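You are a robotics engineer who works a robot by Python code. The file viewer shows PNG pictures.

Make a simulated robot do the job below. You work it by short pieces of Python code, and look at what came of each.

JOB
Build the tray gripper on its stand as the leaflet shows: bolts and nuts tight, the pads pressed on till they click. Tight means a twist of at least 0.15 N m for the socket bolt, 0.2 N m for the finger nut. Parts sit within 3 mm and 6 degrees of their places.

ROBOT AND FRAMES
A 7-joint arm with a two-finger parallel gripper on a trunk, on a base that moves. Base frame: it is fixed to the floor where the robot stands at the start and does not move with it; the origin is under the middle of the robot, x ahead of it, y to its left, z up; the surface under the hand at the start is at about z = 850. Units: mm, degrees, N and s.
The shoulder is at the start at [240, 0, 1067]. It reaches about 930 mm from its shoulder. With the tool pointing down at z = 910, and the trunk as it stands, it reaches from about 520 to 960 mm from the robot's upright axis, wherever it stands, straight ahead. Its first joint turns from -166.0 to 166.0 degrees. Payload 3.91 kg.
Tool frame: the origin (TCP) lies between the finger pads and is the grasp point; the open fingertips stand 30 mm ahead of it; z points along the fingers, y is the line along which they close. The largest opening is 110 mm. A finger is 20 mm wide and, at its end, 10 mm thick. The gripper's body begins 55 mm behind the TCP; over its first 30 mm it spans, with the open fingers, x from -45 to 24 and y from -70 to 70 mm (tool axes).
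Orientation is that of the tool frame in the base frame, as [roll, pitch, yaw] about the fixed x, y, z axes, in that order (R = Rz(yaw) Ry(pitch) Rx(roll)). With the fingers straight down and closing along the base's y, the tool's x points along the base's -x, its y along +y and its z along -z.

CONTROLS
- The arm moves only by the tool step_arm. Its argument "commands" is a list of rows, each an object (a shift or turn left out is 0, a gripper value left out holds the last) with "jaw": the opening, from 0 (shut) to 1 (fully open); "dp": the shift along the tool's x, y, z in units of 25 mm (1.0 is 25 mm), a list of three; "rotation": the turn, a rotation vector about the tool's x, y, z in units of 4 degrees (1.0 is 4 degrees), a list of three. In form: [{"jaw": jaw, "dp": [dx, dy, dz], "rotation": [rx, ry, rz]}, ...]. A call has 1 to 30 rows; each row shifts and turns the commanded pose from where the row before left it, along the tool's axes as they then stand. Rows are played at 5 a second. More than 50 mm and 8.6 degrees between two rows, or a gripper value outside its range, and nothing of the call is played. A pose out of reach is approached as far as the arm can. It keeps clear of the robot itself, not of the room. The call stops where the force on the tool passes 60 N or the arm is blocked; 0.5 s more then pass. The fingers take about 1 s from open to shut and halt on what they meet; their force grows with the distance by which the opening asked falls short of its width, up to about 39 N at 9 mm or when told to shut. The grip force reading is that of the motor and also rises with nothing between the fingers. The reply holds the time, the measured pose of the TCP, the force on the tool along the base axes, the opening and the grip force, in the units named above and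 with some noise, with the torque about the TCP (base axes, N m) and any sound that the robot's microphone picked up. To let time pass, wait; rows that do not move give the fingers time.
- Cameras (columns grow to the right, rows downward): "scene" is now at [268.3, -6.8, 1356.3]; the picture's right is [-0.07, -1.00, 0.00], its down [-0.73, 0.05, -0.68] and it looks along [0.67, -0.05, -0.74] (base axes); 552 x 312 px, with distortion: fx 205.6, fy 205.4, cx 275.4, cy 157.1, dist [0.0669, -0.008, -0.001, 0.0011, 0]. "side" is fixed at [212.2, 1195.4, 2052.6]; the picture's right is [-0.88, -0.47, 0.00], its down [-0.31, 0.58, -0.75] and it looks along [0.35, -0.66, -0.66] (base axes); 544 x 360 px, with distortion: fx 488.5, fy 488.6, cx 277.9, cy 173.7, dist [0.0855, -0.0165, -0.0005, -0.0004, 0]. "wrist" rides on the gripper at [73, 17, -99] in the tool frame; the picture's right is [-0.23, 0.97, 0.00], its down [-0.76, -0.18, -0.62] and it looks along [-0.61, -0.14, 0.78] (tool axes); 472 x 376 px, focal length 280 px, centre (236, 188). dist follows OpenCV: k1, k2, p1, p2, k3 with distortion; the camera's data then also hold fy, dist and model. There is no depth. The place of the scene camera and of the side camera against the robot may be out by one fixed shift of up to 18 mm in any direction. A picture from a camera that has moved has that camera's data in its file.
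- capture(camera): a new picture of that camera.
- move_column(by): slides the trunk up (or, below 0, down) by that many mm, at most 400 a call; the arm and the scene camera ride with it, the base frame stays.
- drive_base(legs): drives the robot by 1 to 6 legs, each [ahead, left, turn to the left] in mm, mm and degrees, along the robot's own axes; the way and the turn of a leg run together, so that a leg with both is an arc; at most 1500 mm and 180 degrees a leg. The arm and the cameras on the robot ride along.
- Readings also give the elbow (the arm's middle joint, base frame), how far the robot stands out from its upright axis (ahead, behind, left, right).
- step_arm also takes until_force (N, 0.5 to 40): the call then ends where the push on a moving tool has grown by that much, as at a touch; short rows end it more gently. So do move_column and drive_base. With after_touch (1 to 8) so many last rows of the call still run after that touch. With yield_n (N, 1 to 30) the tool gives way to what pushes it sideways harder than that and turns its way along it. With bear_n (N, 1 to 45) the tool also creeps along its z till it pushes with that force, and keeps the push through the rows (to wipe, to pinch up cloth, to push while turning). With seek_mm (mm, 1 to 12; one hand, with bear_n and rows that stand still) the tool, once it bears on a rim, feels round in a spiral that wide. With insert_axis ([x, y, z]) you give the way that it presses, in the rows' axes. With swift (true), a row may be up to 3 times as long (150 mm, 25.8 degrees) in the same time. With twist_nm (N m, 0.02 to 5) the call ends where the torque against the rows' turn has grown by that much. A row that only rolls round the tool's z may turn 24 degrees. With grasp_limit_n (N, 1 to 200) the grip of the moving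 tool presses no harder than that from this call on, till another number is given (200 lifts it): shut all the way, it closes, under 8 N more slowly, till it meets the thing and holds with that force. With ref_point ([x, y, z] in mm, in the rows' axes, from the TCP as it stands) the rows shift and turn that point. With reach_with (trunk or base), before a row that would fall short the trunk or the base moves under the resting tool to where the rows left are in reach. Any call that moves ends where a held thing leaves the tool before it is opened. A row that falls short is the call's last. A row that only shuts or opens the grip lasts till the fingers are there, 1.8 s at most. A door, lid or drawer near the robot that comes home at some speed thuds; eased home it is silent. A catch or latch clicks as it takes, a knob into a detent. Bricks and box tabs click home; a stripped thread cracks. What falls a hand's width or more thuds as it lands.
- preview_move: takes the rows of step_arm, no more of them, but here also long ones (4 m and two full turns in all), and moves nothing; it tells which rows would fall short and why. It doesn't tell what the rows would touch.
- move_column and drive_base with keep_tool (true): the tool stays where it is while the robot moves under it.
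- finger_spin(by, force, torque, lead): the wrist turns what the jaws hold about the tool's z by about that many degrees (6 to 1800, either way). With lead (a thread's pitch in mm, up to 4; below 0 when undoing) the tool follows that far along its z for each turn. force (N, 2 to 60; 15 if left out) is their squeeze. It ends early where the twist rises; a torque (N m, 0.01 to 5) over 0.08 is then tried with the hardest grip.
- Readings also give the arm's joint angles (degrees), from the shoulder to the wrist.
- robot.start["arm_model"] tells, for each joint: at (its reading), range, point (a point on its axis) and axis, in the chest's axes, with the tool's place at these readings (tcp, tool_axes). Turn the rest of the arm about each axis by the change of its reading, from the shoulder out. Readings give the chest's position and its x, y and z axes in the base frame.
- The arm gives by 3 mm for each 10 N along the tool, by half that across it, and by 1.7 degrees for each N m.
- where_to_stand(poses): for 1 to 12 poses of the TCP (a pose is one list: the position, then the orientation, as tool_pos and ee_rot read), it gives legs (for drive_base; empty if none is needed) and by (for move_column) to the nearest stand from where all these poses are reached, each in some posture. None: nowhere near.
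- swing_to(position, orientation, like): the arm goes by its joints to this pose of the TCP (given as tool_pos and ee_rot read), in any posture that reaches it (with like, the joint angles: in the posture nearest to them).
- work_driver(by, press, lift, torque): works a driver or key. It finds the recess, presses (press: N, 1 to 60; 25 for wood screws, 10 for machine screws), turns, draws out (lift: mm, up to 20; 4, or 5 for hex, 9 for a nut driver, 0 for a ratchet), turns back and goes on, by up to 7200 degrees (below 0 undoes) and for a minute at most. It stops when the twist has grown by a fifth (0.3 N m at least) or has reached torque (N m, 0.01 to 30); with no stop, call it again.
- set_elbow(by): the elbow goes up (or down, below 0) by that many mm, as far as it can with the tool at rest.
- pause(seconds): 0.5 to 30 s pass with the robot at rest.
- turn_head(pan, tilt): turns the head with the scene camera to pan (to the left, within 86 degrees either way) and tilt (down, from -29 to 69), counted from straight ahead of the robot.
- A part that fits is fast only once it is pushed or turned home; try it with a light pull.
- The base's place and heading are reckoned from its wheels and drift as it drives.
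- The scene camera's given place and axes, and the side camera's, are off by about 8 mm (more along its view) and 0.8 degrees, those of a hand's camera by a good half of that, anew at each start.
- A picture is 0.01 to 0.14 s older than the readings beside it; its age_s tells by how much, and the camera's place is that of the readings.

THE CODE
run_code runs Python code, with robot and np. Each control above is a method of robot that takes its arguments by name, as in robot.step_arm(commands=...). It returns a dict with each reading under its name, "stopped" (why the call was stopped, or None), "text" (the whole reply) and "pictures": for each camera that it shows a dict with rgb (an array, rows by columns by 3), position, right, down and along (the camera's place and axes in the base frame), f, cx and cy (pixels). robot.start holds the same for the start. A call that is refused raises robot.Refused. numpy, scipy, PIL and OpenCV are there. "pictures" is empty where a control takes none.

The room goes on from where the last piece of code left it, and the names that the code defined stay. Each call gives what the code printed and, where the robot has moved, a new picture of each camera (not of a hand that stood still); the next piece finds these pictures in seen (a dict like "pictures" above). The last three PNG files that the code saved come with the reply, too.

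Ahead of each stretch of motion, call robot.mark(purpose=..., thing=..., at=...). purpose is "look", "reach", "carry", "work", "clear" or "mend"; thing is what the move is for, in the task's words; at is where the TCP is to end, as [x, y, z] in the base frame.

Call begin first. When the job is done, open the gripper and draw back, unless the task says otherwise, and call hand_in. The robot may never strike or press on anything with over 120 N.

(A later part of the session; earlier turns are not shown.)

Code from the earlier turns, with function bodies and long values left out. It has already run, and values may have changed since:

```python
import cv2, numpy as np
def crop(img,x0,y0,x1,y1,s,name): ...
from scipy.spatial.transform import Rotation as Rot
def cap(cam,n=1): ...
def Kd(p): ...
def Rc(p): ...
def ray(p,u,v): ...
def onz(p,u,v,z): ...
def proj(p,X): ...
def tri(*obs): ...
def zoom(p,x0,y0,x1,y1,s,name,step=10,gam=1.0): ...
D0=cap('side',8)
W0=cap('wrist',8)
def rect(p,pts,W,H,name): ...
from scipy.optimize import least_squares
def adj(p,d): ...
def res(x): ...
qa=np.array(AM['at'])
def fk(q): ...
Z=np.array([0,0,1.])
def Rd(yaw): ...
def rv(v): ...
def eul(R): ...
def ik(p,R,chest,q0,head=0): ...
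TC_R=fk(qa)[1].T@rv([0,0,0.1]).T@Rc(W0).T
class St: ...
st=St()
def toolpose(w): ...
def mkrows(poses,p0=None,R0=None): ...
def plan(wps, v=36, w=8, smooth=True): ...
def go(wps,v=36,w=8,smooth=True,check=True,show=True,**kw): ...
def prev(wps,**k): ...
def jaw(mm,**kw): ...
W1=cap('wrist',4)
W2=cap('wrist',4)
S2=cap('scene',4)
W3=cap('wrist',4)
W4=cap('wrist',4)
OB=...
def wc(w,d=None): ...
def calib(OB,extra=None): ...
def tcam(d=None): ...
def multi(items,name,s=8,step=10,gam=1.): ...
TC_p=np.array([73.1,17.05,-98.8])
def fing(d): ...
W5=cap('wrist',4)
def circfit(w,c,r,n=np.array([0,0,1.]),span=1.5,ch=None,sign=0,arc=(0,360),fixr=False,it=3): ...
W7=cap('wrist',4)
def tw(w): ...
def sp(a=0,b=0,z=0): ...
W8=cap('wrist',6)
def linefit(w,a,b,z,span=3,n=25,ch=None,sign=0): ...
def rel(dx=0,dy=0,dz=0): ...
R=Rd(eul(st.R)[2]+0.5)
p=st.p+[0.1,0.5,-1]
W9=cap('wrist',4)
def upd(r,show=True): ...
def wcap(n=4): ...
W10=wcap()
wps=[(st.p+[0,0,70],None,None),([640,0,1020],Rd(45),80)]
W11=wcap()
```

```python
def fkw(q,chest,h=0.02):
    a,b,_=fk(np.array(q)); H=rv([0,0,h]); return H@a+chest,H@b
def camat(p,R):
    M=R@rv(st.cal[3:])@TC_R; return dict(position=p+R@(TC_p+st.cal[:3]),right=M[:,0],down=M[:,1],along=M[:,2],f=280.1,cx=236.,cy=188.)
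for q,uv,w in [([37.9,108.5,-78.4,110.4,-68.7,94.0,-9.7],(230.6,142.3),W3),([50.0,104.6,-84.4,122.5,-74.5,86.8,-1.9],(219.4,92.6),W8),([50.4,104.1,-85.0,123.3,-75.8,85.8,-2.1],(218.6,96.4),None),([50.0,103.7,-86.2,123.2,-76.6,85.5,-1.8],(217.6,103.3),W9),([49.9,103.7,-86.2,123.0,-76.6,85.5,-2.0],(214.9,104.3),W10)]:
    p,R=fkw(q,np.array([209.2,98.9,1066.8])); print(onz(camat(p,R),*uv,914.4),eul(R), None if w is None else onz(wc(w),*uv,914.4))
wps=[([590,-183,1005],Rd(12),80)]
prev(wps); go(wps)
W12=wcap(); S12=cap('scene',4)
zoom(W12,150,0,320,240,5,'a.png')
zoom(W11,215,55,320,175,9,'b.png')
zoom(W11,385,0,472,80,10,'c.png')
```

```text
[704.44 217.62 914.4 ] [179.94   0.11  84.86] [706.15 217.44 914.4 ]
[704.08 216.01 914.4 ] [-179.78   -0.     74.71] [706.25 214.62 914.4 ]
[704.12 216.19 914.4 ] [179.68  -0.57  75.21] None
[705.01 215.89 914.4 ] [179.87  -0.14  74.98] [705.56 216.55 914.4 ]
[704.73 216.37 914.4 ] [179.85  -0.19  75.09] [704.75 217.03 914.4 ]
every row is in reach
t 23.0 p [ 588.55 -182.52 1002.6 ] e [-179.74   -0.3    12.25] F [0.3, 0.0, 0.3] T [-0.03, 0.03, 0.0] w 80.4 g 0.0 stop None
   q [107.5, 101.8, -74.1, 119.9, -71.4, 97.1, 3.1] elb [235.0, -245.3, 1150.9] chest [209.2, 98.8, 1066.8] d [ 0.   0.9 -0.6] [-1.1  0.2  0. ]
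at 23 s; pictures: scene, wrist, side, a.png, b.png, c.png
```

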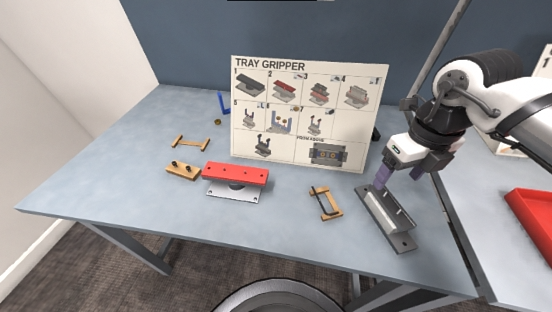

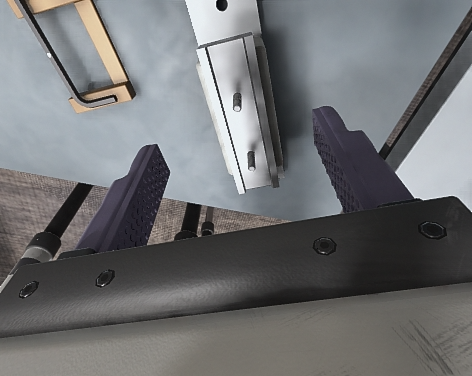

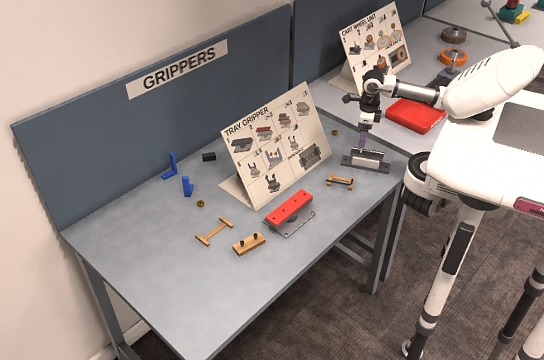

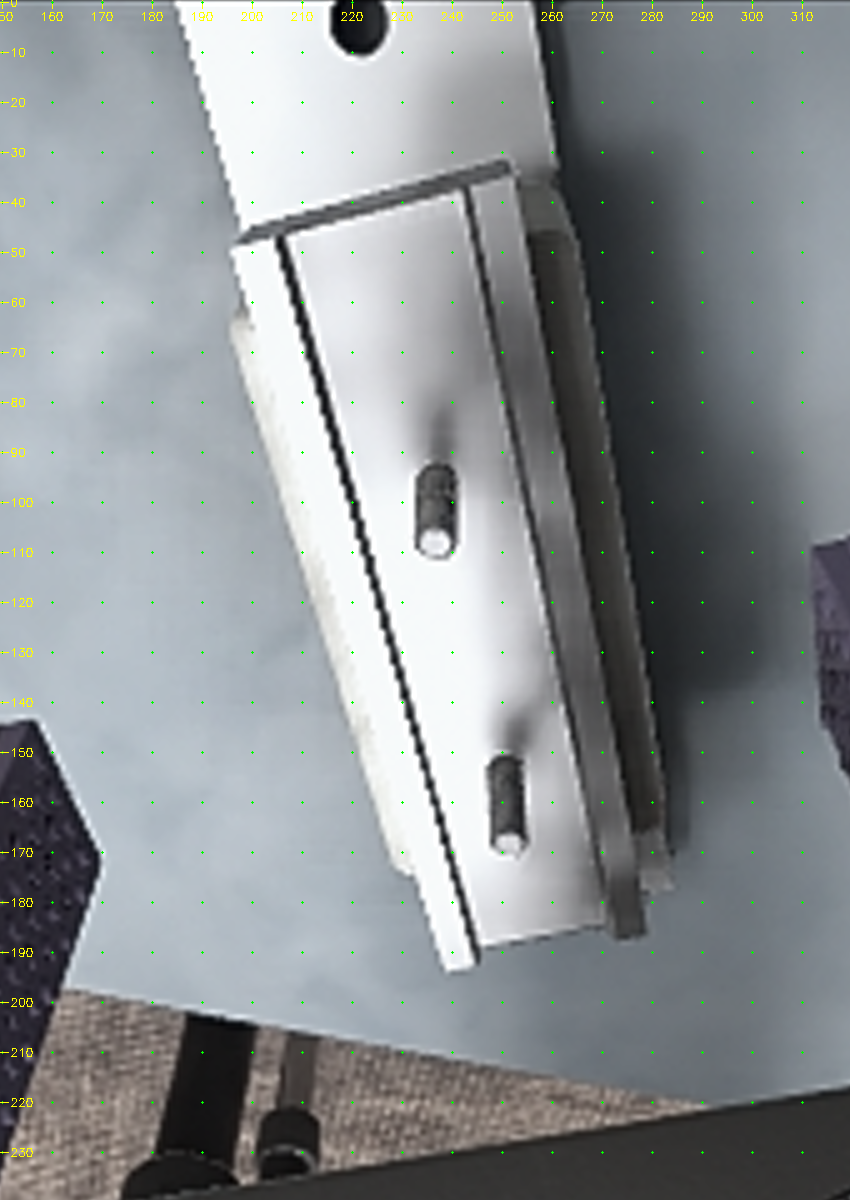

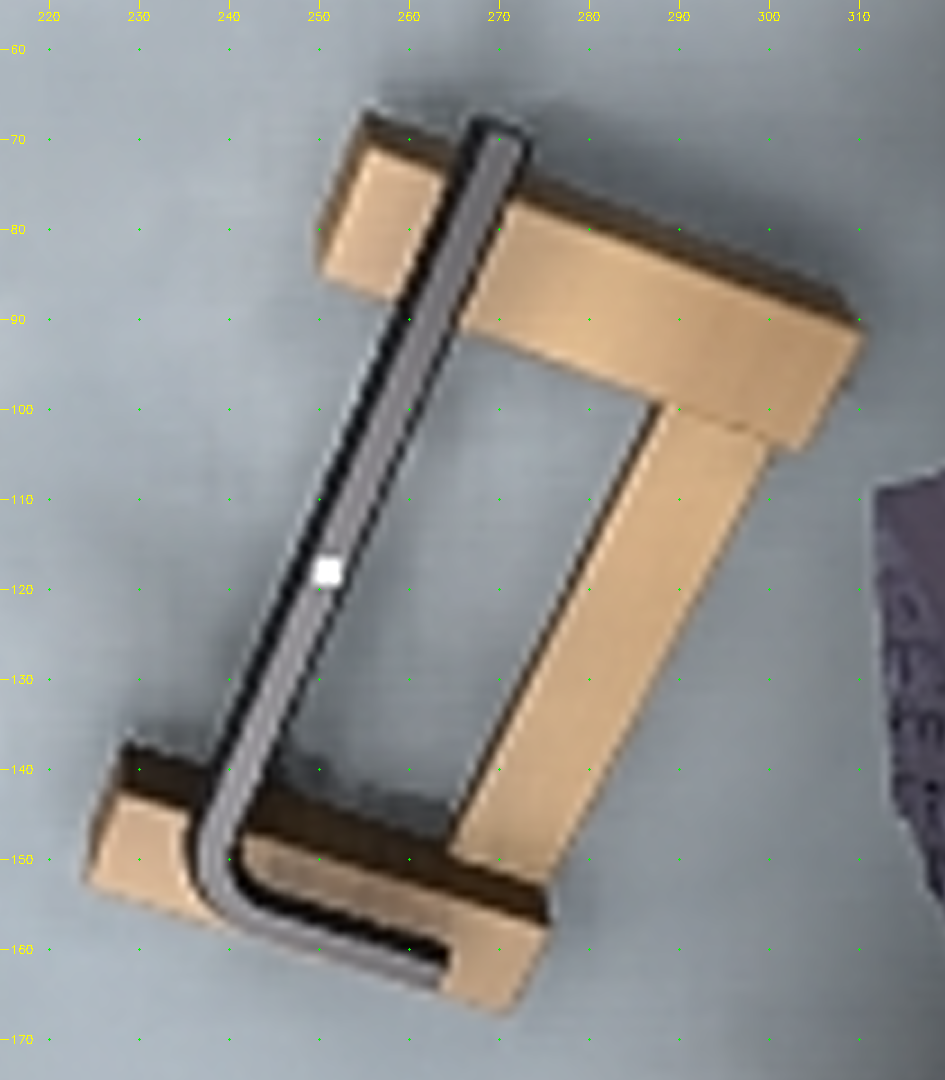

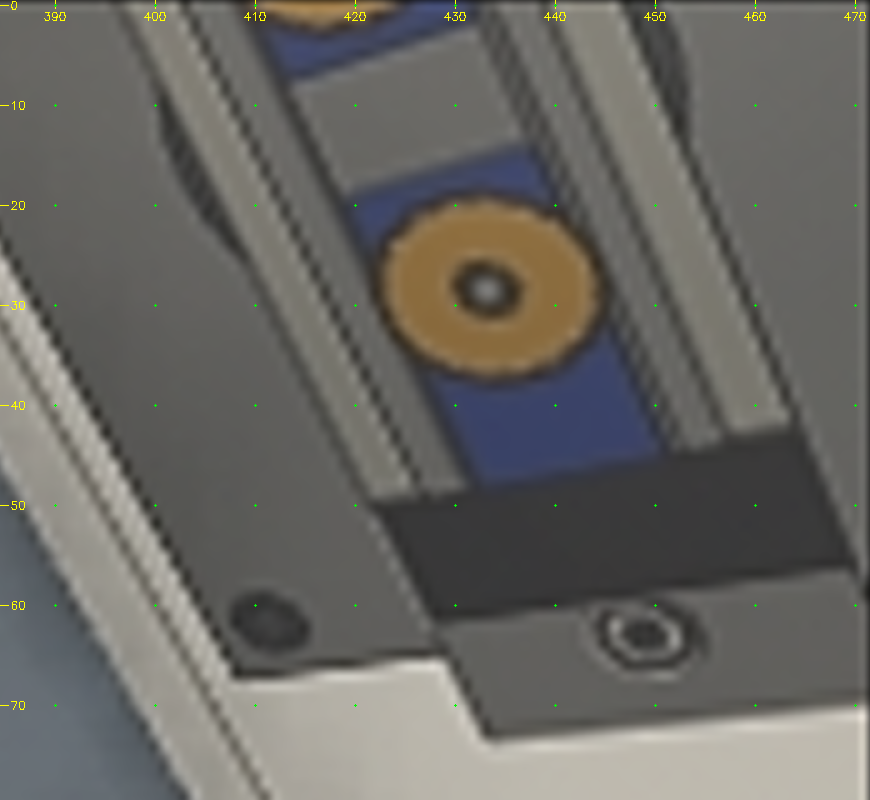

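```python
OBb={'studF':[(W0,174,127.4),(W1,78.5,93),(W12,236.5,107.8)],
'studN':[(W0,152,95.3),(W1,47,55.7),(W12,251.3,168.2)],
'rFL':[(W0,199,139),(W12,195.6,48.7)],'rFR':[(W0,180,147.6),(W1,93.5,119),(W12,252,34.8)],
'rNL':[(W0,151.3,54),(W12,239,194)],'rNR':[(W0,126.5,69),(W1,16.5,28),(W12,279,186.7)],
'holeF':[(W1,123.4,108.8),(W12,221.4,4.2)],
'keyL':[(W0,292.6,126.3),(W1,219,98),(W11,270.3,68.7)],
'keyS':[(W0,250.3,81),(W1,164.7,47),(W11,264,162.2),(W12,116,99.5)],
'keydot':[(W0,282.4,100),(W1,202.9,68.4),(W11,250.9,118),(W12,51,54.5)],
}
BX={}
for k,o in OBb.items(): BX[k],e=tri(*[(wc(w),u,v) for w,u,v in o]); print(k,BX[k],e)
w=wc(W12)
print('rail edges',linefit(w,(206.5,50),(244,187),908,span=1.5,sign=1),linefit(w,(243.5,42),(270,178),908,span=1.5,sign=1))
print('flange',linefit(w,(185.5,3),(197.5,43),860),linefit(w,(256,3),(261,32),860))
print([onz(w,*uv,905) for uv in [(237,96),(250.5,153.5)]])
print([onz(w,*uv,895) for uv in [(196,64),(229,173),(265,48),(282,165)]])
print(onz(wc(W0),141.4,39.9,860),onz(w,221.4,4.2,860))
```

```text
studF [ 590.87 -181.89  927.31] [2.1, 2.5, 1.4]
studN [ 544.64 -191.6   928.55] [2.0, 2.8, 1.6]
rFL [ 622.65 -159.31  915.93] [0.8, 0.8]
rFR [ 630.03 -192.07  910.8 ] [1.3, 1.6, 1.6]
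rNL [ 505.05 -181.49  911.33] [1.2, 1.2]
rNR [ 512.9  -216.14  911.34] [0.9, 1.5, 1.3]
holeF [ 641.55 -171.9   857.15] [1.0, 1.0]
keyL [658.92 -25.55 865.46] [1.1, 1.4, 0.4]
keyS [576.2  -76.07 865.59] [1.2, 1.6, 0.8, 2.0]
keydot [612.91 -35.81 866.84] [1.3, 1.6, 0.7, 1.6]
rail edges (array([ 591.5 , -169.43,  908.  ]), 11.72) (array([ 584.76, -195.68,  908.  ]), 11.65)
flange (array([ 621.18, -151.1 ,  860.  ]), 12.08) (array([ 630.29, -200.25,  860.  ]), 11.79)
[array([ 589.4 , -182.94,  905.  ]), array([ 541.73, -192.74,  905.  ])]
[array([ 609.15, -154.64,  895.  ]), array([ 515.78, -173.73,  895.  ]), array([ 618.13, -202.57,  895.  ]), array([ 523.38, -220.9 ,  895.  ])]
[ 494.26 -202.64  860.  ] [ 640.98 -172.59  860.  ]
at 23 s; pictures: none, as the robot has not moved
```

```python
def setpose(w,q,chest,tp,h=0.02):
    p3,R3=fkw(q,np.array(chest),h); p1,R1=toolpose(w); p=.6*p3+.2*p1+.2*np.array(tp); R=Rot.from_matrix([R1,R3]).mean().as_matrix()
    w['position']=p+R@TC_p; w['right'],w['down'],w['along']=(R@TC_R).T
print(robot.start['chest axes'])
setpose(W0,qa,[140.7,0.6,1066.7],[521.5,-81.5,1164.5],0.0)
setpose(W1,qa,[208.5,98.9,1066.7],[589.6,17.5,1166.5])
setpose(W2,[63.1,114.6,-66.0,119.6,-56.6,96.7,-61.3],[208.3,98.9,1068.9],[666.2,132.2,1085.6])
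setpose(W3,[37.9,108.5,-78.4,110.4,-68.7,94.0,-9.7],[209.2,98.9,1066.8],[722.4,255.2,1019.6])
setpose(W4,[9.8,103.0,-92.3,68.4,-77.3,92.7,-17.4],[209.2,98.8,1066.8],[878.2,363.7,965.4])
setpose(W5,[10.6,97.3,-96.0,70.2,-81.1,86.4,-16.6],[209.2,98.8,1066.8],[883.9,359.2,888.8])
setpose(W7,[45.0,106.1,-83.2,119.0,-72.5,88.0,-0.4],[209.2,98.9,1066.8],[705.14,219.3,962.93])
OB.update(OBb)
OB['pinLt']+=[(W10,214.9,104.3)]; OB['pinRt']+=[(W10,245.3,206.7)]; OB['scrNR']+=[(W10,198,199.8)]; OB['bNR']+=[(W10,192.3,208.3)]
OB['scrFL']=[(W3,279.4,71.8),(W7,294.3,23.5)]; OB['bFL']=[(W3,288.7,61.2),(W7,305.7,5.4)]
OB['red2']=[(W4,234.3,53.47),(W5,218.5,97.2)]; OB['red3']=[(W4,252.3,133.95),(W5,247.5,198.1)]
def calib2(OB):
    ks=list(OB); X0=np.array([tri(*OB[k])[0] for k in ks]); ws=[]
    for k in ks:
        for w,u,v in OB[k]:
            if not any(w is a for a in ws): ws.append(w)
    tp=[toolpose(w) for w in ws]; n=len(ws)
    obs=[(i,[j for j,a in enumerate(ws) if a is w][0],u,v) for i,k in enumerate(ks) for w,u,v in OB[k]]
    I=np.array([o[0] for o in obs]);J=np.array([o[1] for o in obs]);UV=np.array([o[2:] for o in obs])
    sig=np.array([[2,2,.5,.08,.08,.2] if w is W0 else [.5,.5,.5,.08,.08,.08] for w in ws])
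    def f(x):
        d=x[:6];dp=x[6:6+6*n].reshape(-1,6);X=x[6+6*n:].reshape(-1,3)
        Rs=np.array([rv(dp[j,3:])@tp[j][1] for j in range(n)]); P=np.array([tp[j][0]+dp[j,:3] for j in range(n)])+Rs@(TC_p+d[:3]); M=Rs@(rv(d[3:])@TC_R)
        c=np.einsum('kij,ki->kj',M[J],X[I]-P[J]); uv=c[:,:2]/c[:,2:]*280.1+[236,188]
        return np.r_[((uv-UV)/.35).ravel(),d/[3,3,3,.4,.4,.4],(dp/sig).ravel(),fing(d)*.5]
    s=least_squares(f,np.r_[np.zeros(6+6*n),X0.ravel()],loss='soft_l1',f_scale=1.5)
    sd=np.sqrt(np.diag(np.linalg.inv(s.jac.T@s.jac)))
    print(s.x[:6],sd[:6],s.cost,len(s.fun)-len(s.x)); print(s.x[6:6+6*n].reshape(-1,6)); print(fing(s.x[:6])*.8)
    X=s.x[6+6*n:].reshape(-1,3)
    for k,a in zip(ks,X): print(k,a)
    return s.x[:6],dict(zip(ks,X))
cal2,XX=calib2(OB)
```

```text
[[1.0, 0.0, 0.0], [0.0, 1.0, 0.0], [0.0, 0.0, 1.0]]
[-2.71  1.29 -1.68  0.31  0.47  0.4 ] [0.56 0.44 0.62 0.11 0.13 0.12] 39.127007585804165 95
[[-0.27 -0.17  0.2   0.    0.05  0.03]
 [ 0.   -0.26  0.22 -0.03  0.01 -0.02]
 [ 0.13  0.34 -0.15  0.03 -0.01  0.01]
 [-1.19 -0.01 -0.1  -0.02 -0.01 -0.05]
 [ 0.24 -0.13 -0.15 -0.01 -0.02  0.04]
 [-0.23 -0.03  0.11 -0.01  0.02 -0.03]
 [ 0.48  0.17 -0.07  0.02 -0.03 -0.05]
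 [-0.24  0.09 -0.05  0.    0.01  0.01]
 [ 0.01 -0.27  0.01 -0.01 -0.   -0.01]
 [-0.01  0.27 -0.01  0.   -0.    0.01]]
[ 0.34  0.36  0.31  0.4   0.08 -0.14  0.35  0.3   0.77 -0.18  0.95  0.49 -0.86  0.18 -0.43 -0.    0.18 -0.31  0.36  0.6  -0.51  0.59 -0.1   0.15]
holeL [716.51 261.95 896.27]
holeR [677.7  114.9  896.56]
pinRt [689.42 159.15 914.36]
pinLt [704.83 217.21 914.35]
scrNR [635.59 136.46 855.28]
scrNL [669.41 264.   855.07]
scrFR [724.94 112.78 854.96]
cNR [650.05 107.76 895.94]
cNL [695.91 280.85 893.67]
cFL [743.97 268.99 896.3 ]
cFR [698.13  95.61 898.28]
bNR [625.16 130.15 854.05]
bFR [731.07 102.26 853.89]
keyL [658.37 -26.07 863.8 ]
lfRB [ 701.15 -187.4   855.44]
nutR [ 745.19 -313.2   860.8 ]
studF [ 590.51 -182.39  927.64]
studN [ 544.2  -192.33  929.05]
rFL [ 623.13 -157.69  913.06]
rFR [ 629.81 -192.55  911.39]
rNL [ 503.89 -182.02  909.82]
rNR [ 512.43 -217.19  911.43]
holeF [ 641.72 -171.91  860.5 ]
keyS [575.48 -76.7  865.6 ]
keydot [612.22 -36.13 866.86]
scrFL [758.99 239.14 850.43]
bFL [769.31 244.77 848.22]
red2 [891.13 389.09 872.63]
red3 [876.21 331.35 869.9 ]
at 23 s; pictures: none, as the robot has not moved
```

```python
st.cal=cal2
def upd(r,show=True):
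    st.r=r; w=robot.capture(camera='wrist')['pictures']['wrist']; p1,R1=toolpose(w)
    p2=np.array(r['tool_pos']); R2=Rot.from_euler('xyz',r['ee_rot'],degrees=True).as_matrix()
    Hc=np.array(r['chest axes']).T; a,b,_=fk(np.array(r['joint angles'])); p3=Hc@a+r['chest position']
    st.p=.2*p1+.2*p2+.6*p3; st.R=Rot.from_matrix([R1,R2,Hc@b]).mean().as_matrix()
    st.log.append((p1,p2,p3))
    if show:
        extra=[l for l in r['text'].split('\n') if l!=r['stopped'] and not l.startswith(('t:','tool_pos','ee_rot','contact_force','ft_torque','width','grip_force','joint','elbow','trunk tr','robot x','stands','chest','head pan'))]
        print('t',r['t'],'p',st.p,'e',eul(st.R),'F',r['contact_force'],'T',r['ft_torque'],'w',r['width'],'g',r['grip_force'],'stop',r['stopped'])
        print('   q',r['joint angles'],'elb',r['elbow'],'chest',r['chest position'],*extra)
    return r
print(st.r['chest axes'],st.r['robot x, y, heading'])
w=wc(W12); a=onz(w,236.5,107.8,928); b=onz(w,251.3,168.2,928); print(a,b,np.linalg.norm(a-b)); c=(a+b)/2
robot.mark(purpose='reach',thing='gripper body',at=[c[0],c[1],903])
go([([c[0],c[1],955],Rd(11.8),72),([c[0],c[1],903],Rd(11.8),72,22)])
W13=wcap()
zoom(W13,130,0,345,240,4,'a.png')
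```

```text
[[1.0, -0.0002, 0.0], [0.0002, 1.0, 0.0], [0.0, 0.0, 1.0]] [67.2, 97.6, 0.1]
[ 590.08 -182.59  928.  ] [ 542.79 -192.64  928.  ] 48.35095359039765
t 24.6 p [ 566.16 -188.27  903.11] e [179.92   0.36  11.68] F [-0.9, 0.0, 0.5] T [0.02, 0.0, 0.01] w 72.3 g 0.0 stop None
   q [111.5, 95.3, -85.8, 126.3, -83.3, 90.6, 3.4] elb [210.5, -246.4, 1103.5] chest [209.2, 98.9, 1066.8]
at 25 s; pictures: scene, wrist, side, a.png
```

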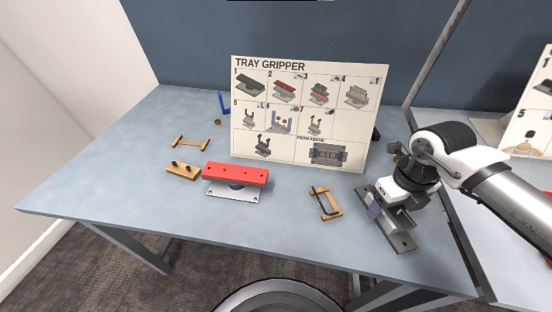

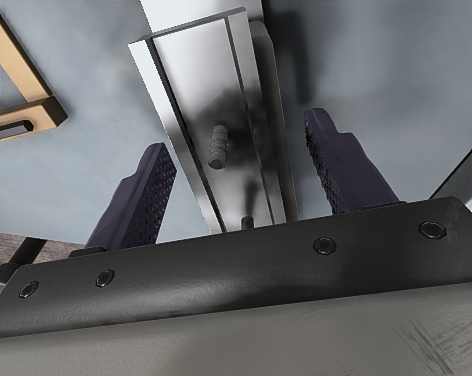

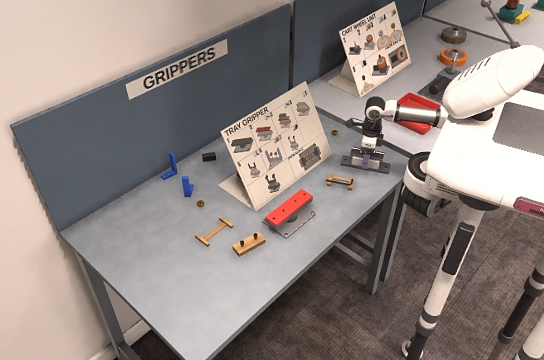

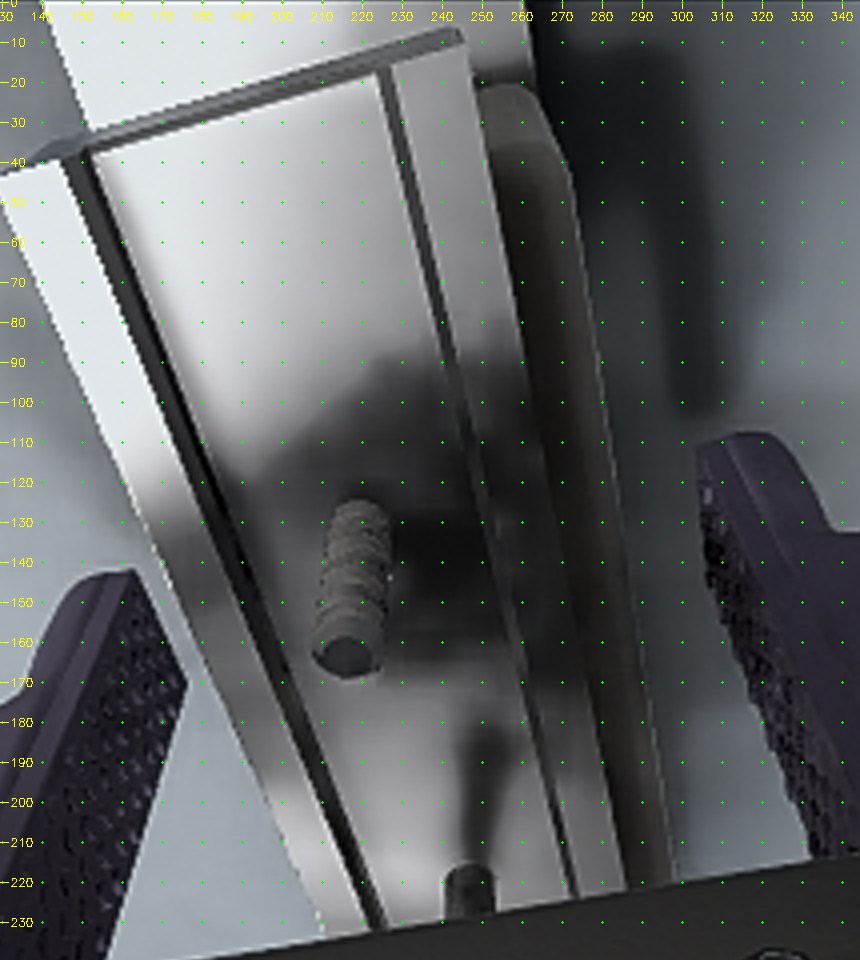

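```python
jaw(0,grasp_limit_n=200)
W14=wcap()
SC=np.array([697.1,187.9,896.5]); SY=75.1
robot.mark(purpose='carry',thing='gripper body',at=[697,188,955])
wps=[(st.p+[0,0,65],None,None,22),([665,75,1005],Rd(58)),(sp(z=98),Rd(SY),None,30),(sp(z=77),Rd(SY),None,12)]
prev(wps); go(wps)
W15=wcap(); S15=cap('scene',4)
zoom(W15,90,0,345,240,5,'a.png')
zoom(W14,90,0,345,240,4,'b.png')
```

```text
t 25.9 p [ 566.13 -188.44  903.15] e [179.92   0.35  11.67] F [0.2, 0.3, -0.7] T [0.13, -0.03, -0.03] w 49.9 g 38.7 stop None
   q [111.5, 95.3, -85.8, 126.3, -83.3, 90.6, 3.4] elb [210.5, -246.4, 1103.5] chest [209.2, 98.8, 1066.8] mean force: [-0.16, -0.02, 0.15]
every row is in reach
t 30.1 p [698.54 188.68 973.34] e [179.72   0.29  75.03] F [0.9, -0.6, -6.8] T [0.06, 0.0, -0.02] w 49.9 g 39.3 stop None
   q [50.2, 106.2, -80.8, 121.3, -71.8, 89.5, -2.7] elb [555.3, -144.7, 1173.1] chest [209.5, 98.9, 1066.8]
at 30 s; pictures: scene, wrist, side, a.png, b.png
```

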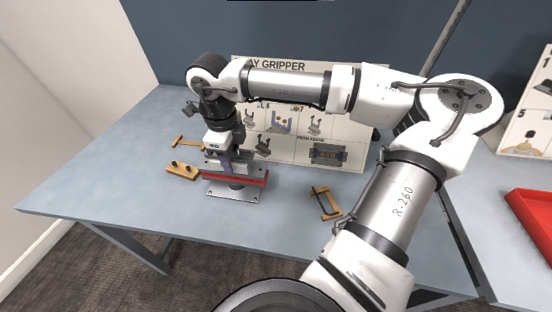

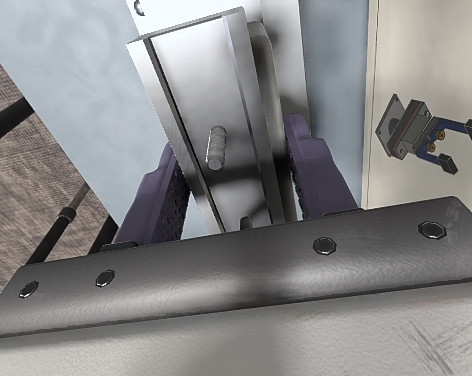

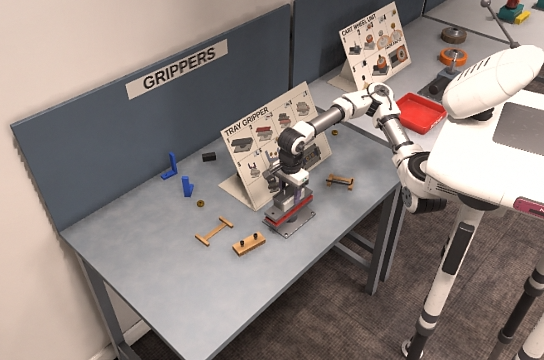

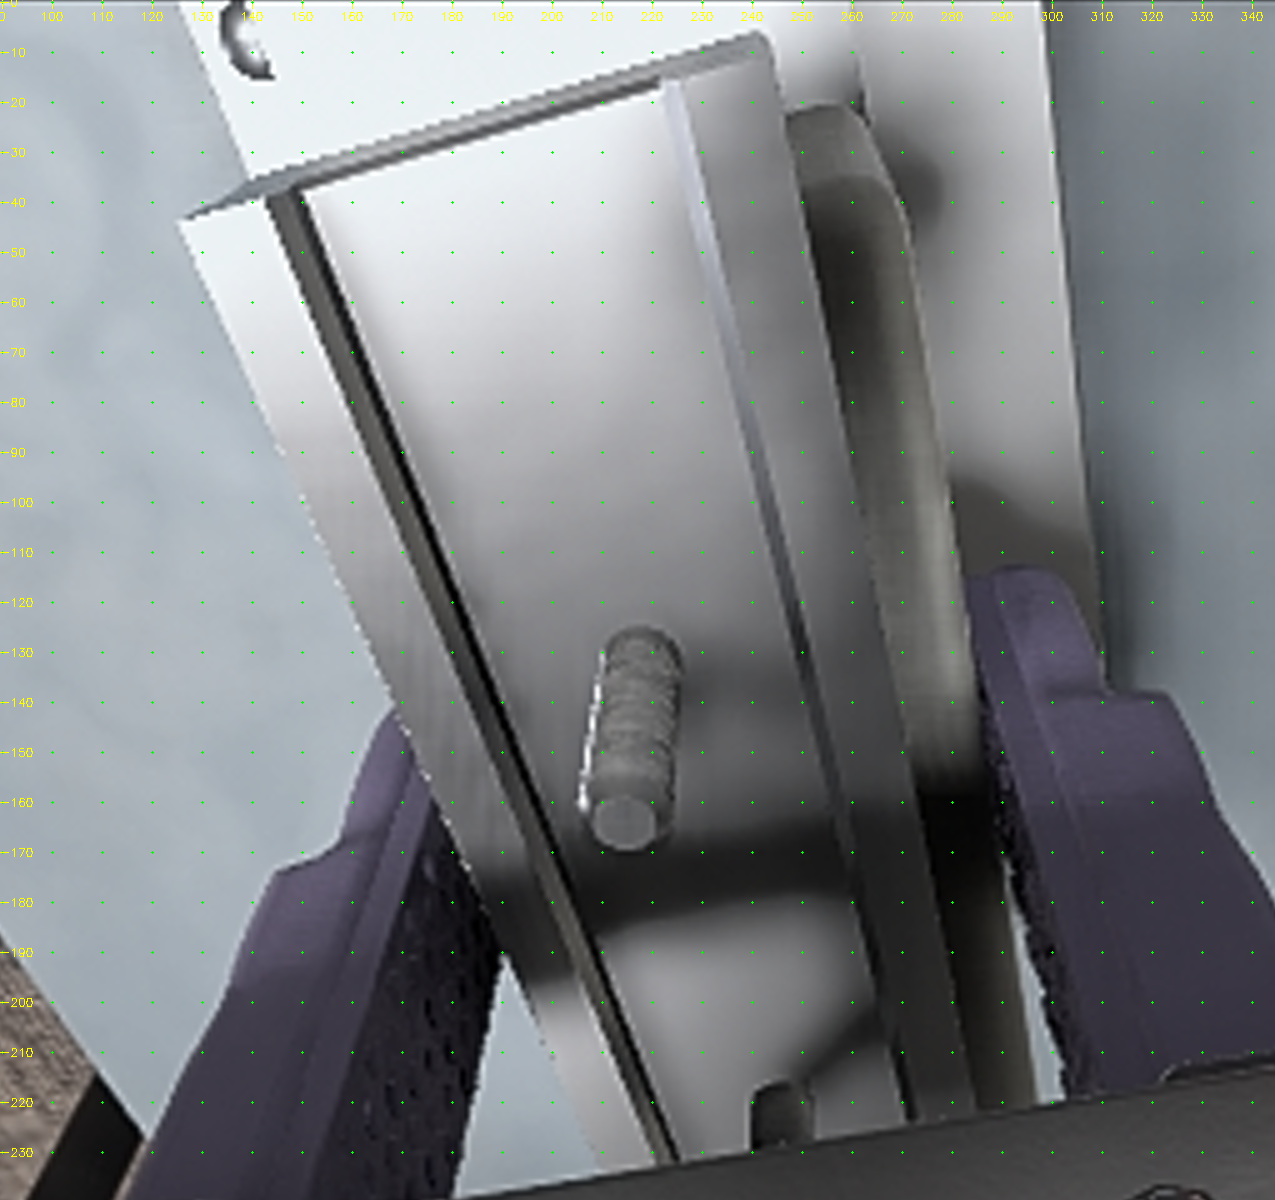

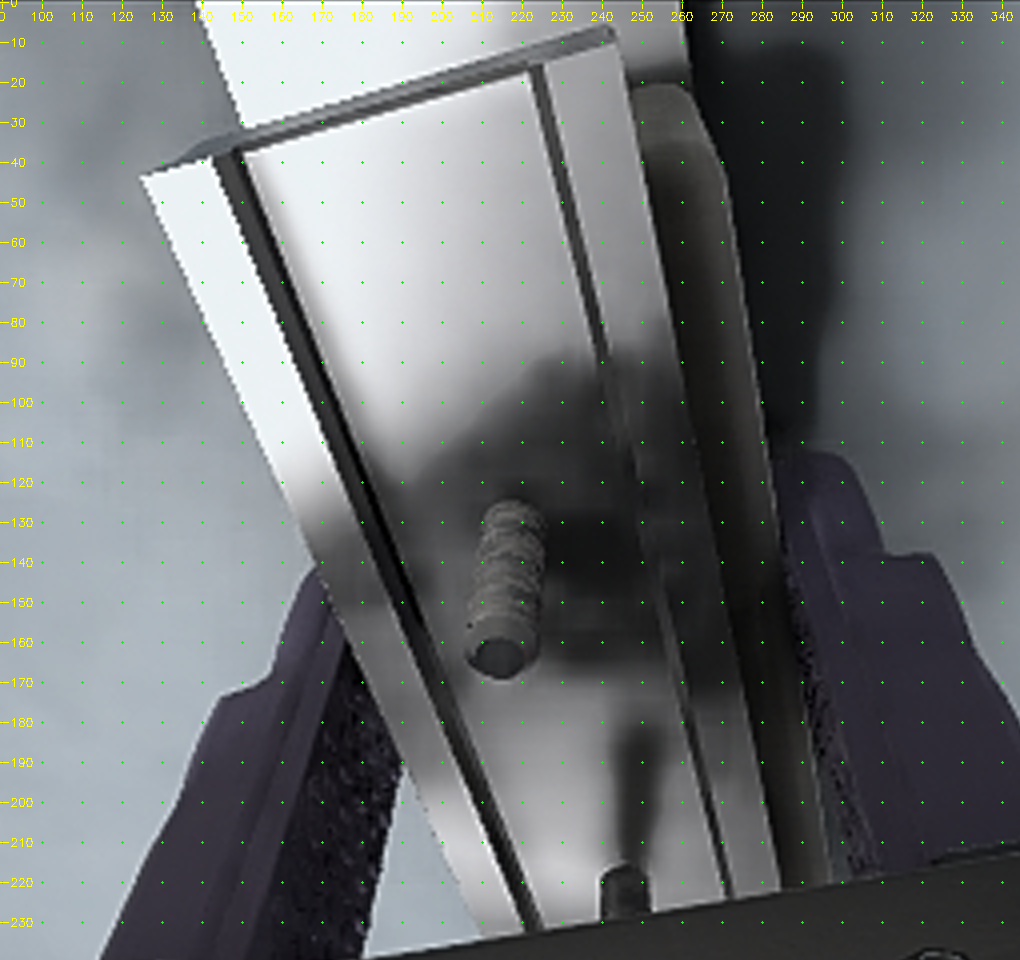

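```python
t=tw(W15)
for z in (-5,-4,-3,-2):
    a=onz(t,217.2,124.6,z);b=onz(t,245.5,215.3,z);e=onz(t,186,28,z);print(z,a,b,a[0]-b[0],'centre',(a[0]+b[0])/2-3,'end',e, onz(t,214.6,164,z-22))
print('floor edges',linefit(t,(153,44),(222,222),-3.5,span=2),linefit(t,(223,24),(269,216),-3.5,span=1.5))
print('rail outer',linefit(tw(W14),(128,50),(165,132),-8,span=2),linefit(tw(W14),(247,25),(282,210),-8,span=2))
for w_,uv,l1 in ((W10,(118,17),((313,10),(318,95))),(W15,(141,7),((298.5,10),(308.5,115))),(W3,(179,79),((288.5,70),(283.5,180)))):
    w=wc(w_); c=circfit(w,onz(w,*uv,855),4.7,arc=(110,230),sign=1,fixr=False); c2=circfit(w,c[0],5,arc=(110,230),sign=1,fixr=True)
    l=linefit(w,*l1,854); print(c,c2,l,(l[0]-SC)@Rd(SY),(c2[0]-SC)@Rd(SY))
w=wc(W10); print([(onz(w,*uv,914.4)-SC)@Rd(SY) for uv in((214.9,104.3),(245.3,206.7))])
w=wc(W3); print([(onz(w,*uv,914.4)-SC)@Rd(SY) for uv in((230.6,142.3),(235.6,197.3))])
print((st.p-SC)@Rd(SY),(rel(0,0,53)-SC)@Rd(SY))
multi([(W10,95,0,145,40),(W15,118,0,168,40)],'a.png',s=12)
```

```text
-5 [28.01  0.32 -5.  ] [-19.35   0.56  -5.  ] 47.356603643561535 centre 1.329302063778517 end [60.26 -0.16 -5.  ] [ 25.15   0.01 -27.  ]
-4 [27.56  0.13 -4.  ] [-20.29   0.37  -4.  ] 47.852611308885656 centre 0.6374166679187709 end [60.15 -0.35 -4.  ] [ 24.53  -0.24 -26.  ]
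-3 [27.12 -0.06 -3.  ] [-21.23   0.19  -3.  ] 48.34861897420977 centre -0.05446872794096436 end [60.04 -0.54 -3.  ] [ 23.92  -0.49 -25.  ]
-2 [26.68 -0.25 -2.  ] [-22.17   0.    -2.  ] 48.84462663953387 centre -0.7463541238006925 end [59.94 -0.74 -2.  ] [ 23.3   -0.74 -24.  ]
floor edges (array([  6.53, -12.07,  -3.5 ]), -0.22) (array([31.45, 10.9 , -3.5 ]), -0.27)
rail outer (array([ 56.92, -18.84,  -8.  ]), -0.52) (array([19.22, 17.94, -8.  ]), -0.27)
(array([668.74, 264.29, 855.  ]), 9.6, array([120.4 ,  19.05]), 0.3) (array([669.  , 264.23, 855.  ]), 10.0, array([120.83,  18.89]), 0.29) (array([755.23, 195.75, 854.  ]), 75.21) [22.53 54.16 42.5 ] [ 66.54 -46.78  41.5 ]
(array([669.  , 263.88, 855.  ]), 10.05, array([141.16,   7.03]), 0.18) (array([668.97, 263.89, 855.  ]), 10.0, array([141.12,   7.04]), 0.18) (array([759.  , 210.59, 854.  ]), 75.41) [37.84 53.98 42.5 ] [ 66.2  -46.72  41.5 ]
(array([668.87, 264.1 , 855.  ]), 8.92, array([178.54,  79.49]), 0.1) (array([669.51, 263.94, 855.  ]), 10.0, array([179.24,  79.44]), 0.13) (array([760.67, 215.49, 854.  ]), 75.01) [43.01 54.34 42.5 ] [ 66.39 -46.22  41.5 ]
[array([ 30.33,  -0.29, -17.9 ]), array([-29.88,  -0.35, -17.9 ])]
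[array([ 30.7 ,  -0.16, -17.9 ]), array([-29.13,  -0.03, -17.9 ])]
[  1.12   1.19 -76.84] [  0.85   1.44 -23.84]
at 30 s; pictures: a.png
```

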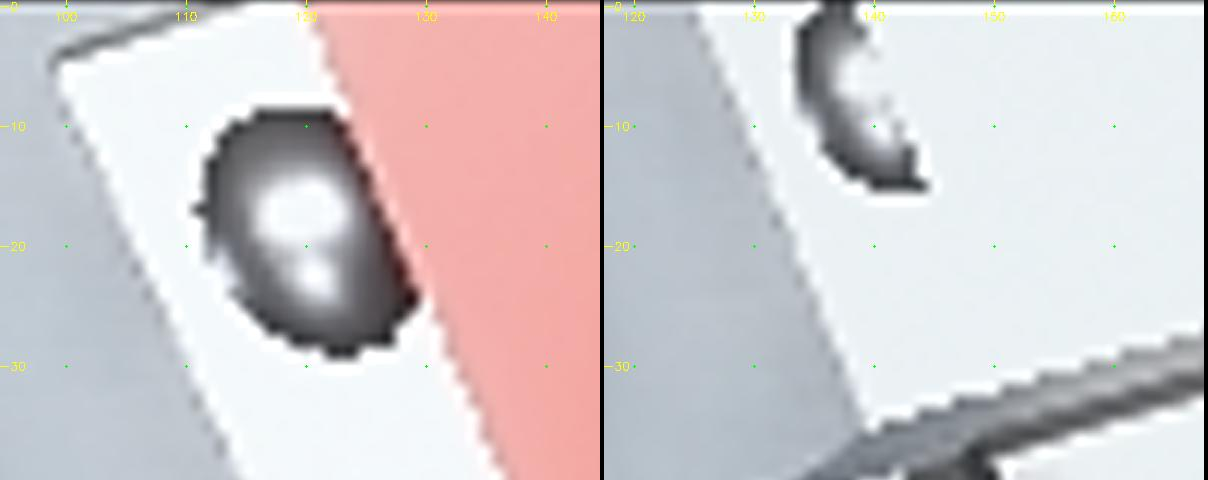

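```python
R=Rd(74.95); p=rel(-1.3,-1.2,2.5)
go([(p,R,None,2),(p-Z*6,R,None,2),(p-Z*19,R,None,3.5)],smooth=False,until_force=10)
W16=wcap(); print((st.p-SC)@Rd(SY))
D=cap('side',4); S=cap('scene',4); multi([(D,255,165,325,240),(S,195,135,275,210)],'a.png',s=8)
```

```text
t 32.3 p [696.24 187.19 961.27] e [179.97   0.18  75.09] F [-0.1, 0.0, -4.5] T [-0.12, 0.04, 0.03] w 49.9 g 39.5 stop stopped in row 8: the force on the tool changed by as much as was asked; the commanded pose now lies on the row's line, as far along as the tool got
   q [50.5, 105.3, -82.1, 122.3, -73.0, 88.5, -2.5] elb [556.0, -144.0, 1165.9] chest [209.4, 98.9, 1066.7]
[ -0.9   -0.65 -64.77]
at 32 s; pictures: scene, wrist, side, a.png
```

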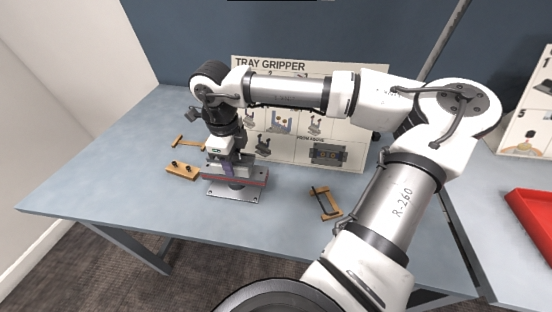

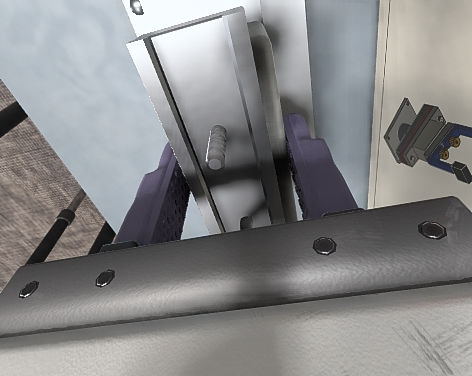

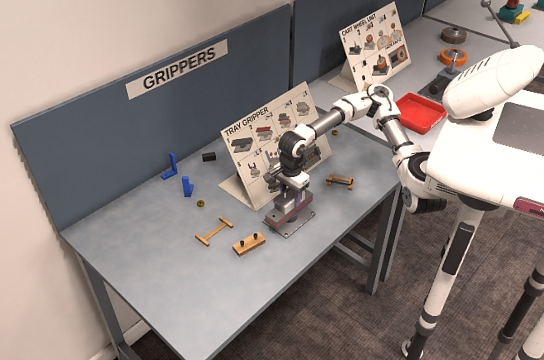

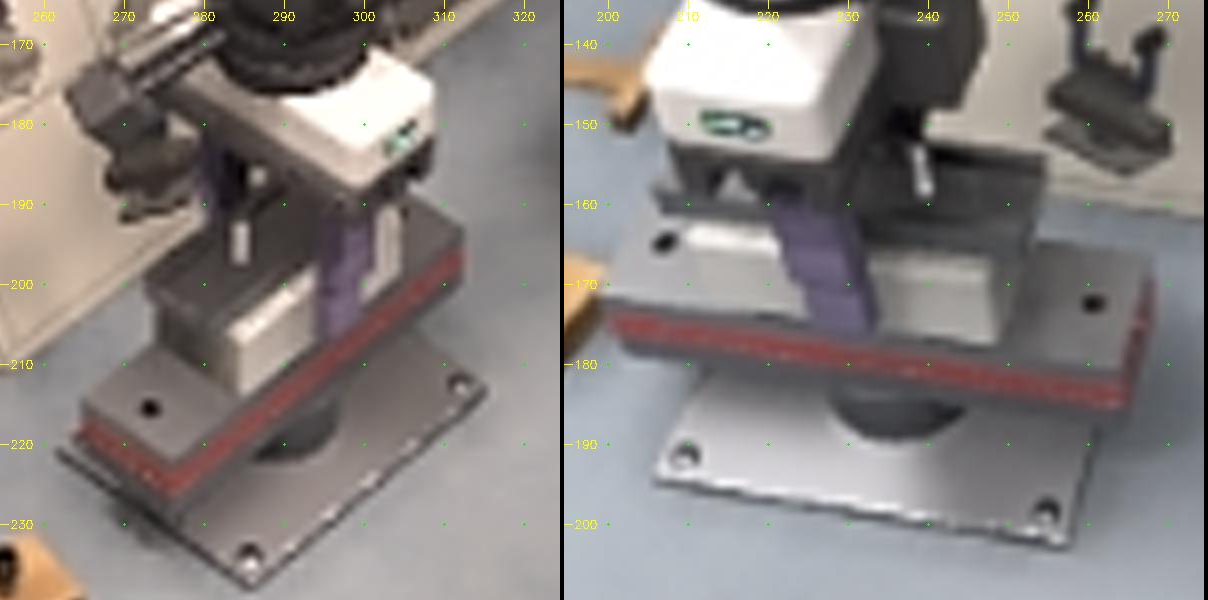

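```python
p=rel(0.4,0.2,1.5)
go([(p,None,None,2),(p-Z*8,None,None,2)],smooth=False,until_force=15)
W16=wcap(); print((st.p-SC)@Rd(SY))
D=cap('side',4); S=cap('scene',4); multi([(D,255,165,325,240),(S,195,135,275,210)],'a.png',s=8)
```

```text
t 33.8 p [696.35 186.91 961.2 ] e [179.97   0.08  75.05] F [0.8, 0.4, -5.9] T [-0.17, 0.07, -0.01] w 49.9 g 38.9 stop stopped in row 5: the force on the tool changed by as much as was asked; the commanded pose now lies on the row's line, as far along as the tool got
   q [50.6, 105.3, -82.1, 122.3, -73.0, 88.4, -2.5] elb [555.2, -143.6, 1165.6] chest [209.3, 98.9, 1066.6]
[ -1.15  -0.47 -64.7 ]
at 34 s; pictures: scene, wrist, side, a.png
```

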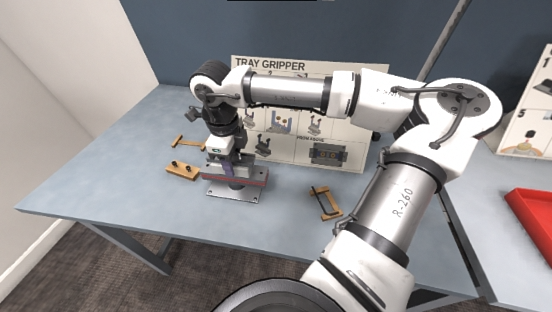

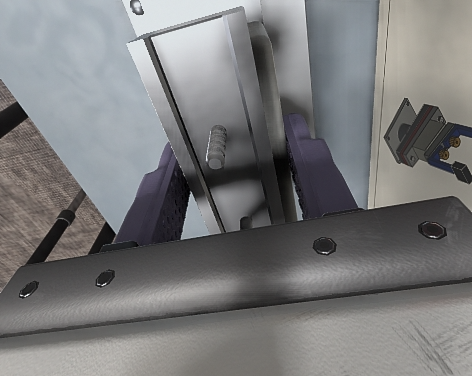

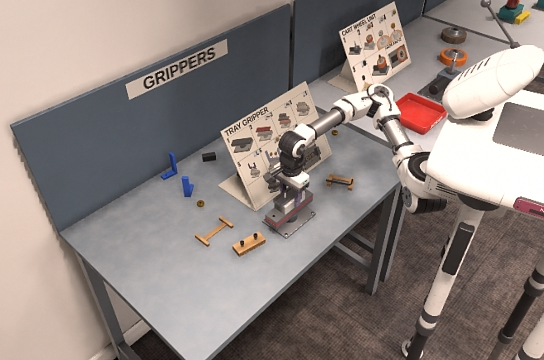

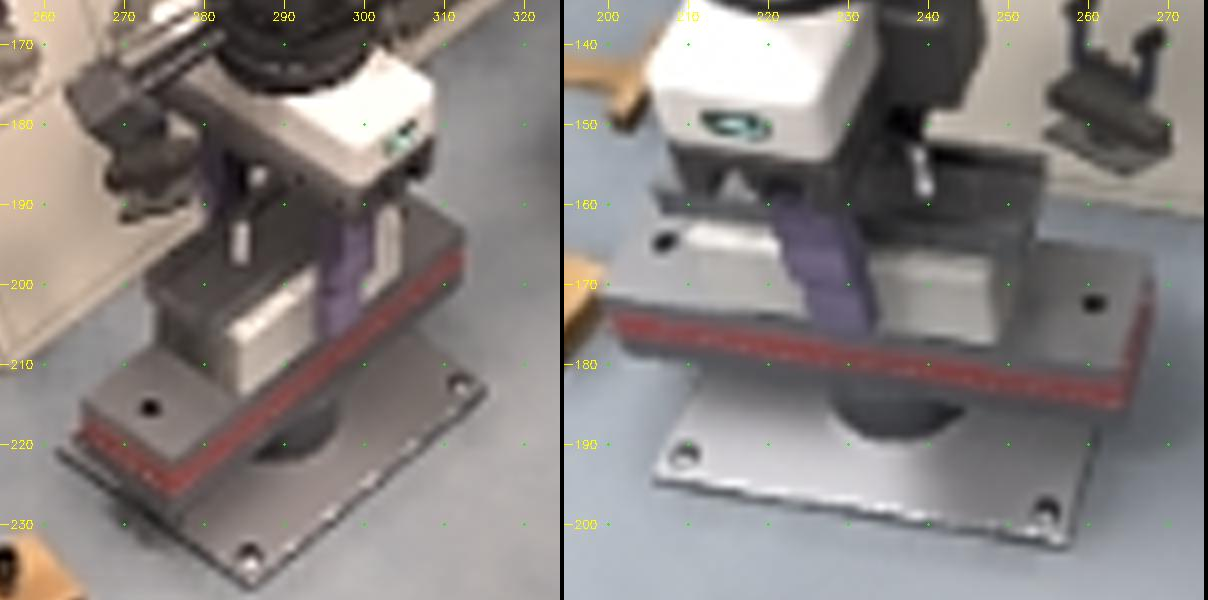

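```python
S=cap('scene',10); D=cap('side',10)
multi([(S2,235,160,275,200),(S12,235,160,275,200),(S15,235,160,275,200),(S,235,160,275,200)],'a.png',s=9,step=5)
multi([(D0,258,205,298,240),(D,258,205,298,240)],'b.png',s=16,step=5)
def blob(p,u,v,r=3,ch=(1/3,1/3,1/3)):
    g=p['rgb'].astype(float)@np.array(ch)
    for i in range(3):
        x0,y0=int(round(u)),int(round(v)); a=g[y0-r:y0+r+1,x0-r:x0+r+1]; m=np.clip(np.median(a)*.8-a,0,None); yy,xx=np.mgrid[-r:r+1,-r:r+1]
        u,v=x0+(m*xx).sum()/m.sum(),y0+(m*yy).sum()/m.sum()
    return np.array([u,v])
print(blob(S2,260.5,176),blob(S12,260.5,175,ch=(1,0,0)),blob(S15,260.5,170),blob(S,260.7,172.4)); print(proj(S,[sp(-76,0,z) for z in (0,6,14,20)]))
print(blob(D0,273.4,219.9),blob(D,273.3,215.5)); print(proj(D,[sp(76,0,z) for z in (0,6,14,20)]))
```

```text
[261.23 177.16] [261.22 175.16] [259.88 169.14] [260.73 172.49]
[[259.04 179.53]
 [258.91 178.22]
 [258.74 176.45]
 [258.61 175.09]]
[272.75 220.44] [273.24 215.67]
[[277.3  224.16]
 [277.3  222.87]
 [277.3  221.15]
 [277.3  219.85]]
at 34 s; pictures: a.png, b.png
```

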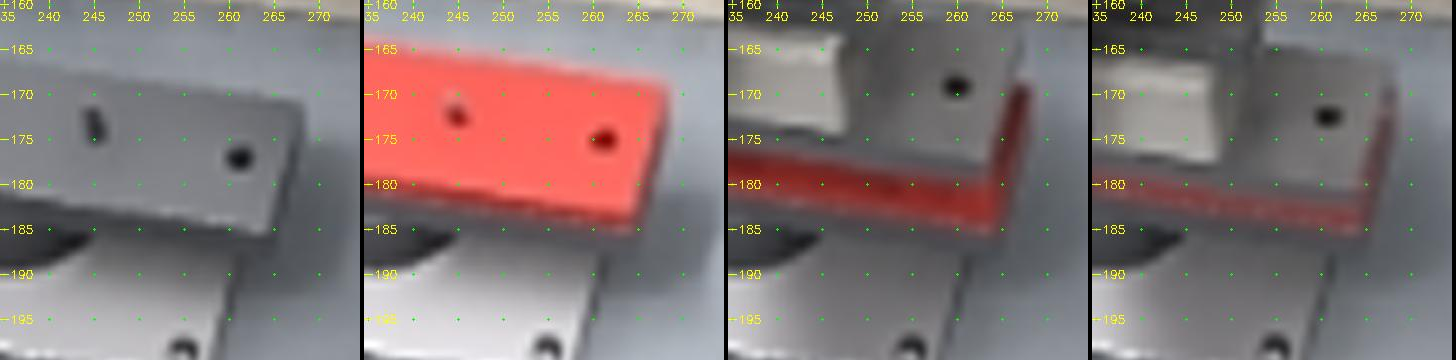

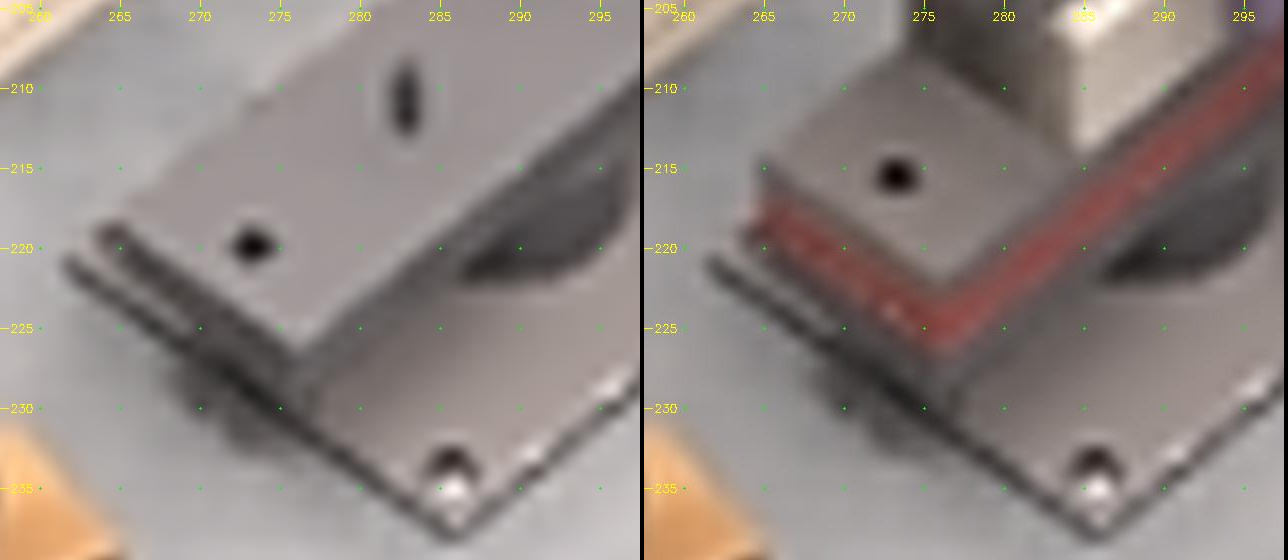

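```python
robot.mark(purpose='work',thing='gripper body',at=[697,187.5,958])
upd(robot.step_arm(commands=[{'dp':[0,0,0]}]*6,bear_n=16))
W17=wcap(); print((st.p-SC)@Rd(SY))
S_=cap('scene',8); D_=cap('side',8)
print(blob(S_,260.7,172.4),blob(D_,273.3,215.5))
multi([(D,258,205,298,240),(D_,258,205,298,240)],'b.png',s=14,step=5)
```

```text
t 35.2 p [696.57 186.93 961.39] e [179.94   0.09  75.04] F [3.1, -0.2, 8.9] T [-0.21, 0.21, 0.06] w 49.9 g 39.4 stop None
   q [50.5, 105.3, -82.2, 122.2, -73.1, 88.4, -2.5] elb [556.4, -144.0, 1165.7] chest [208.9, 98.8, 1067.0] mean force: [3.0, -0.26, 7.12]
[ -1.07  -0.27 -64.89]
[260.66 172.5 ] [273.23 215.7 ]
at 35 s; pictures: scene, wrist, side, b.png
```

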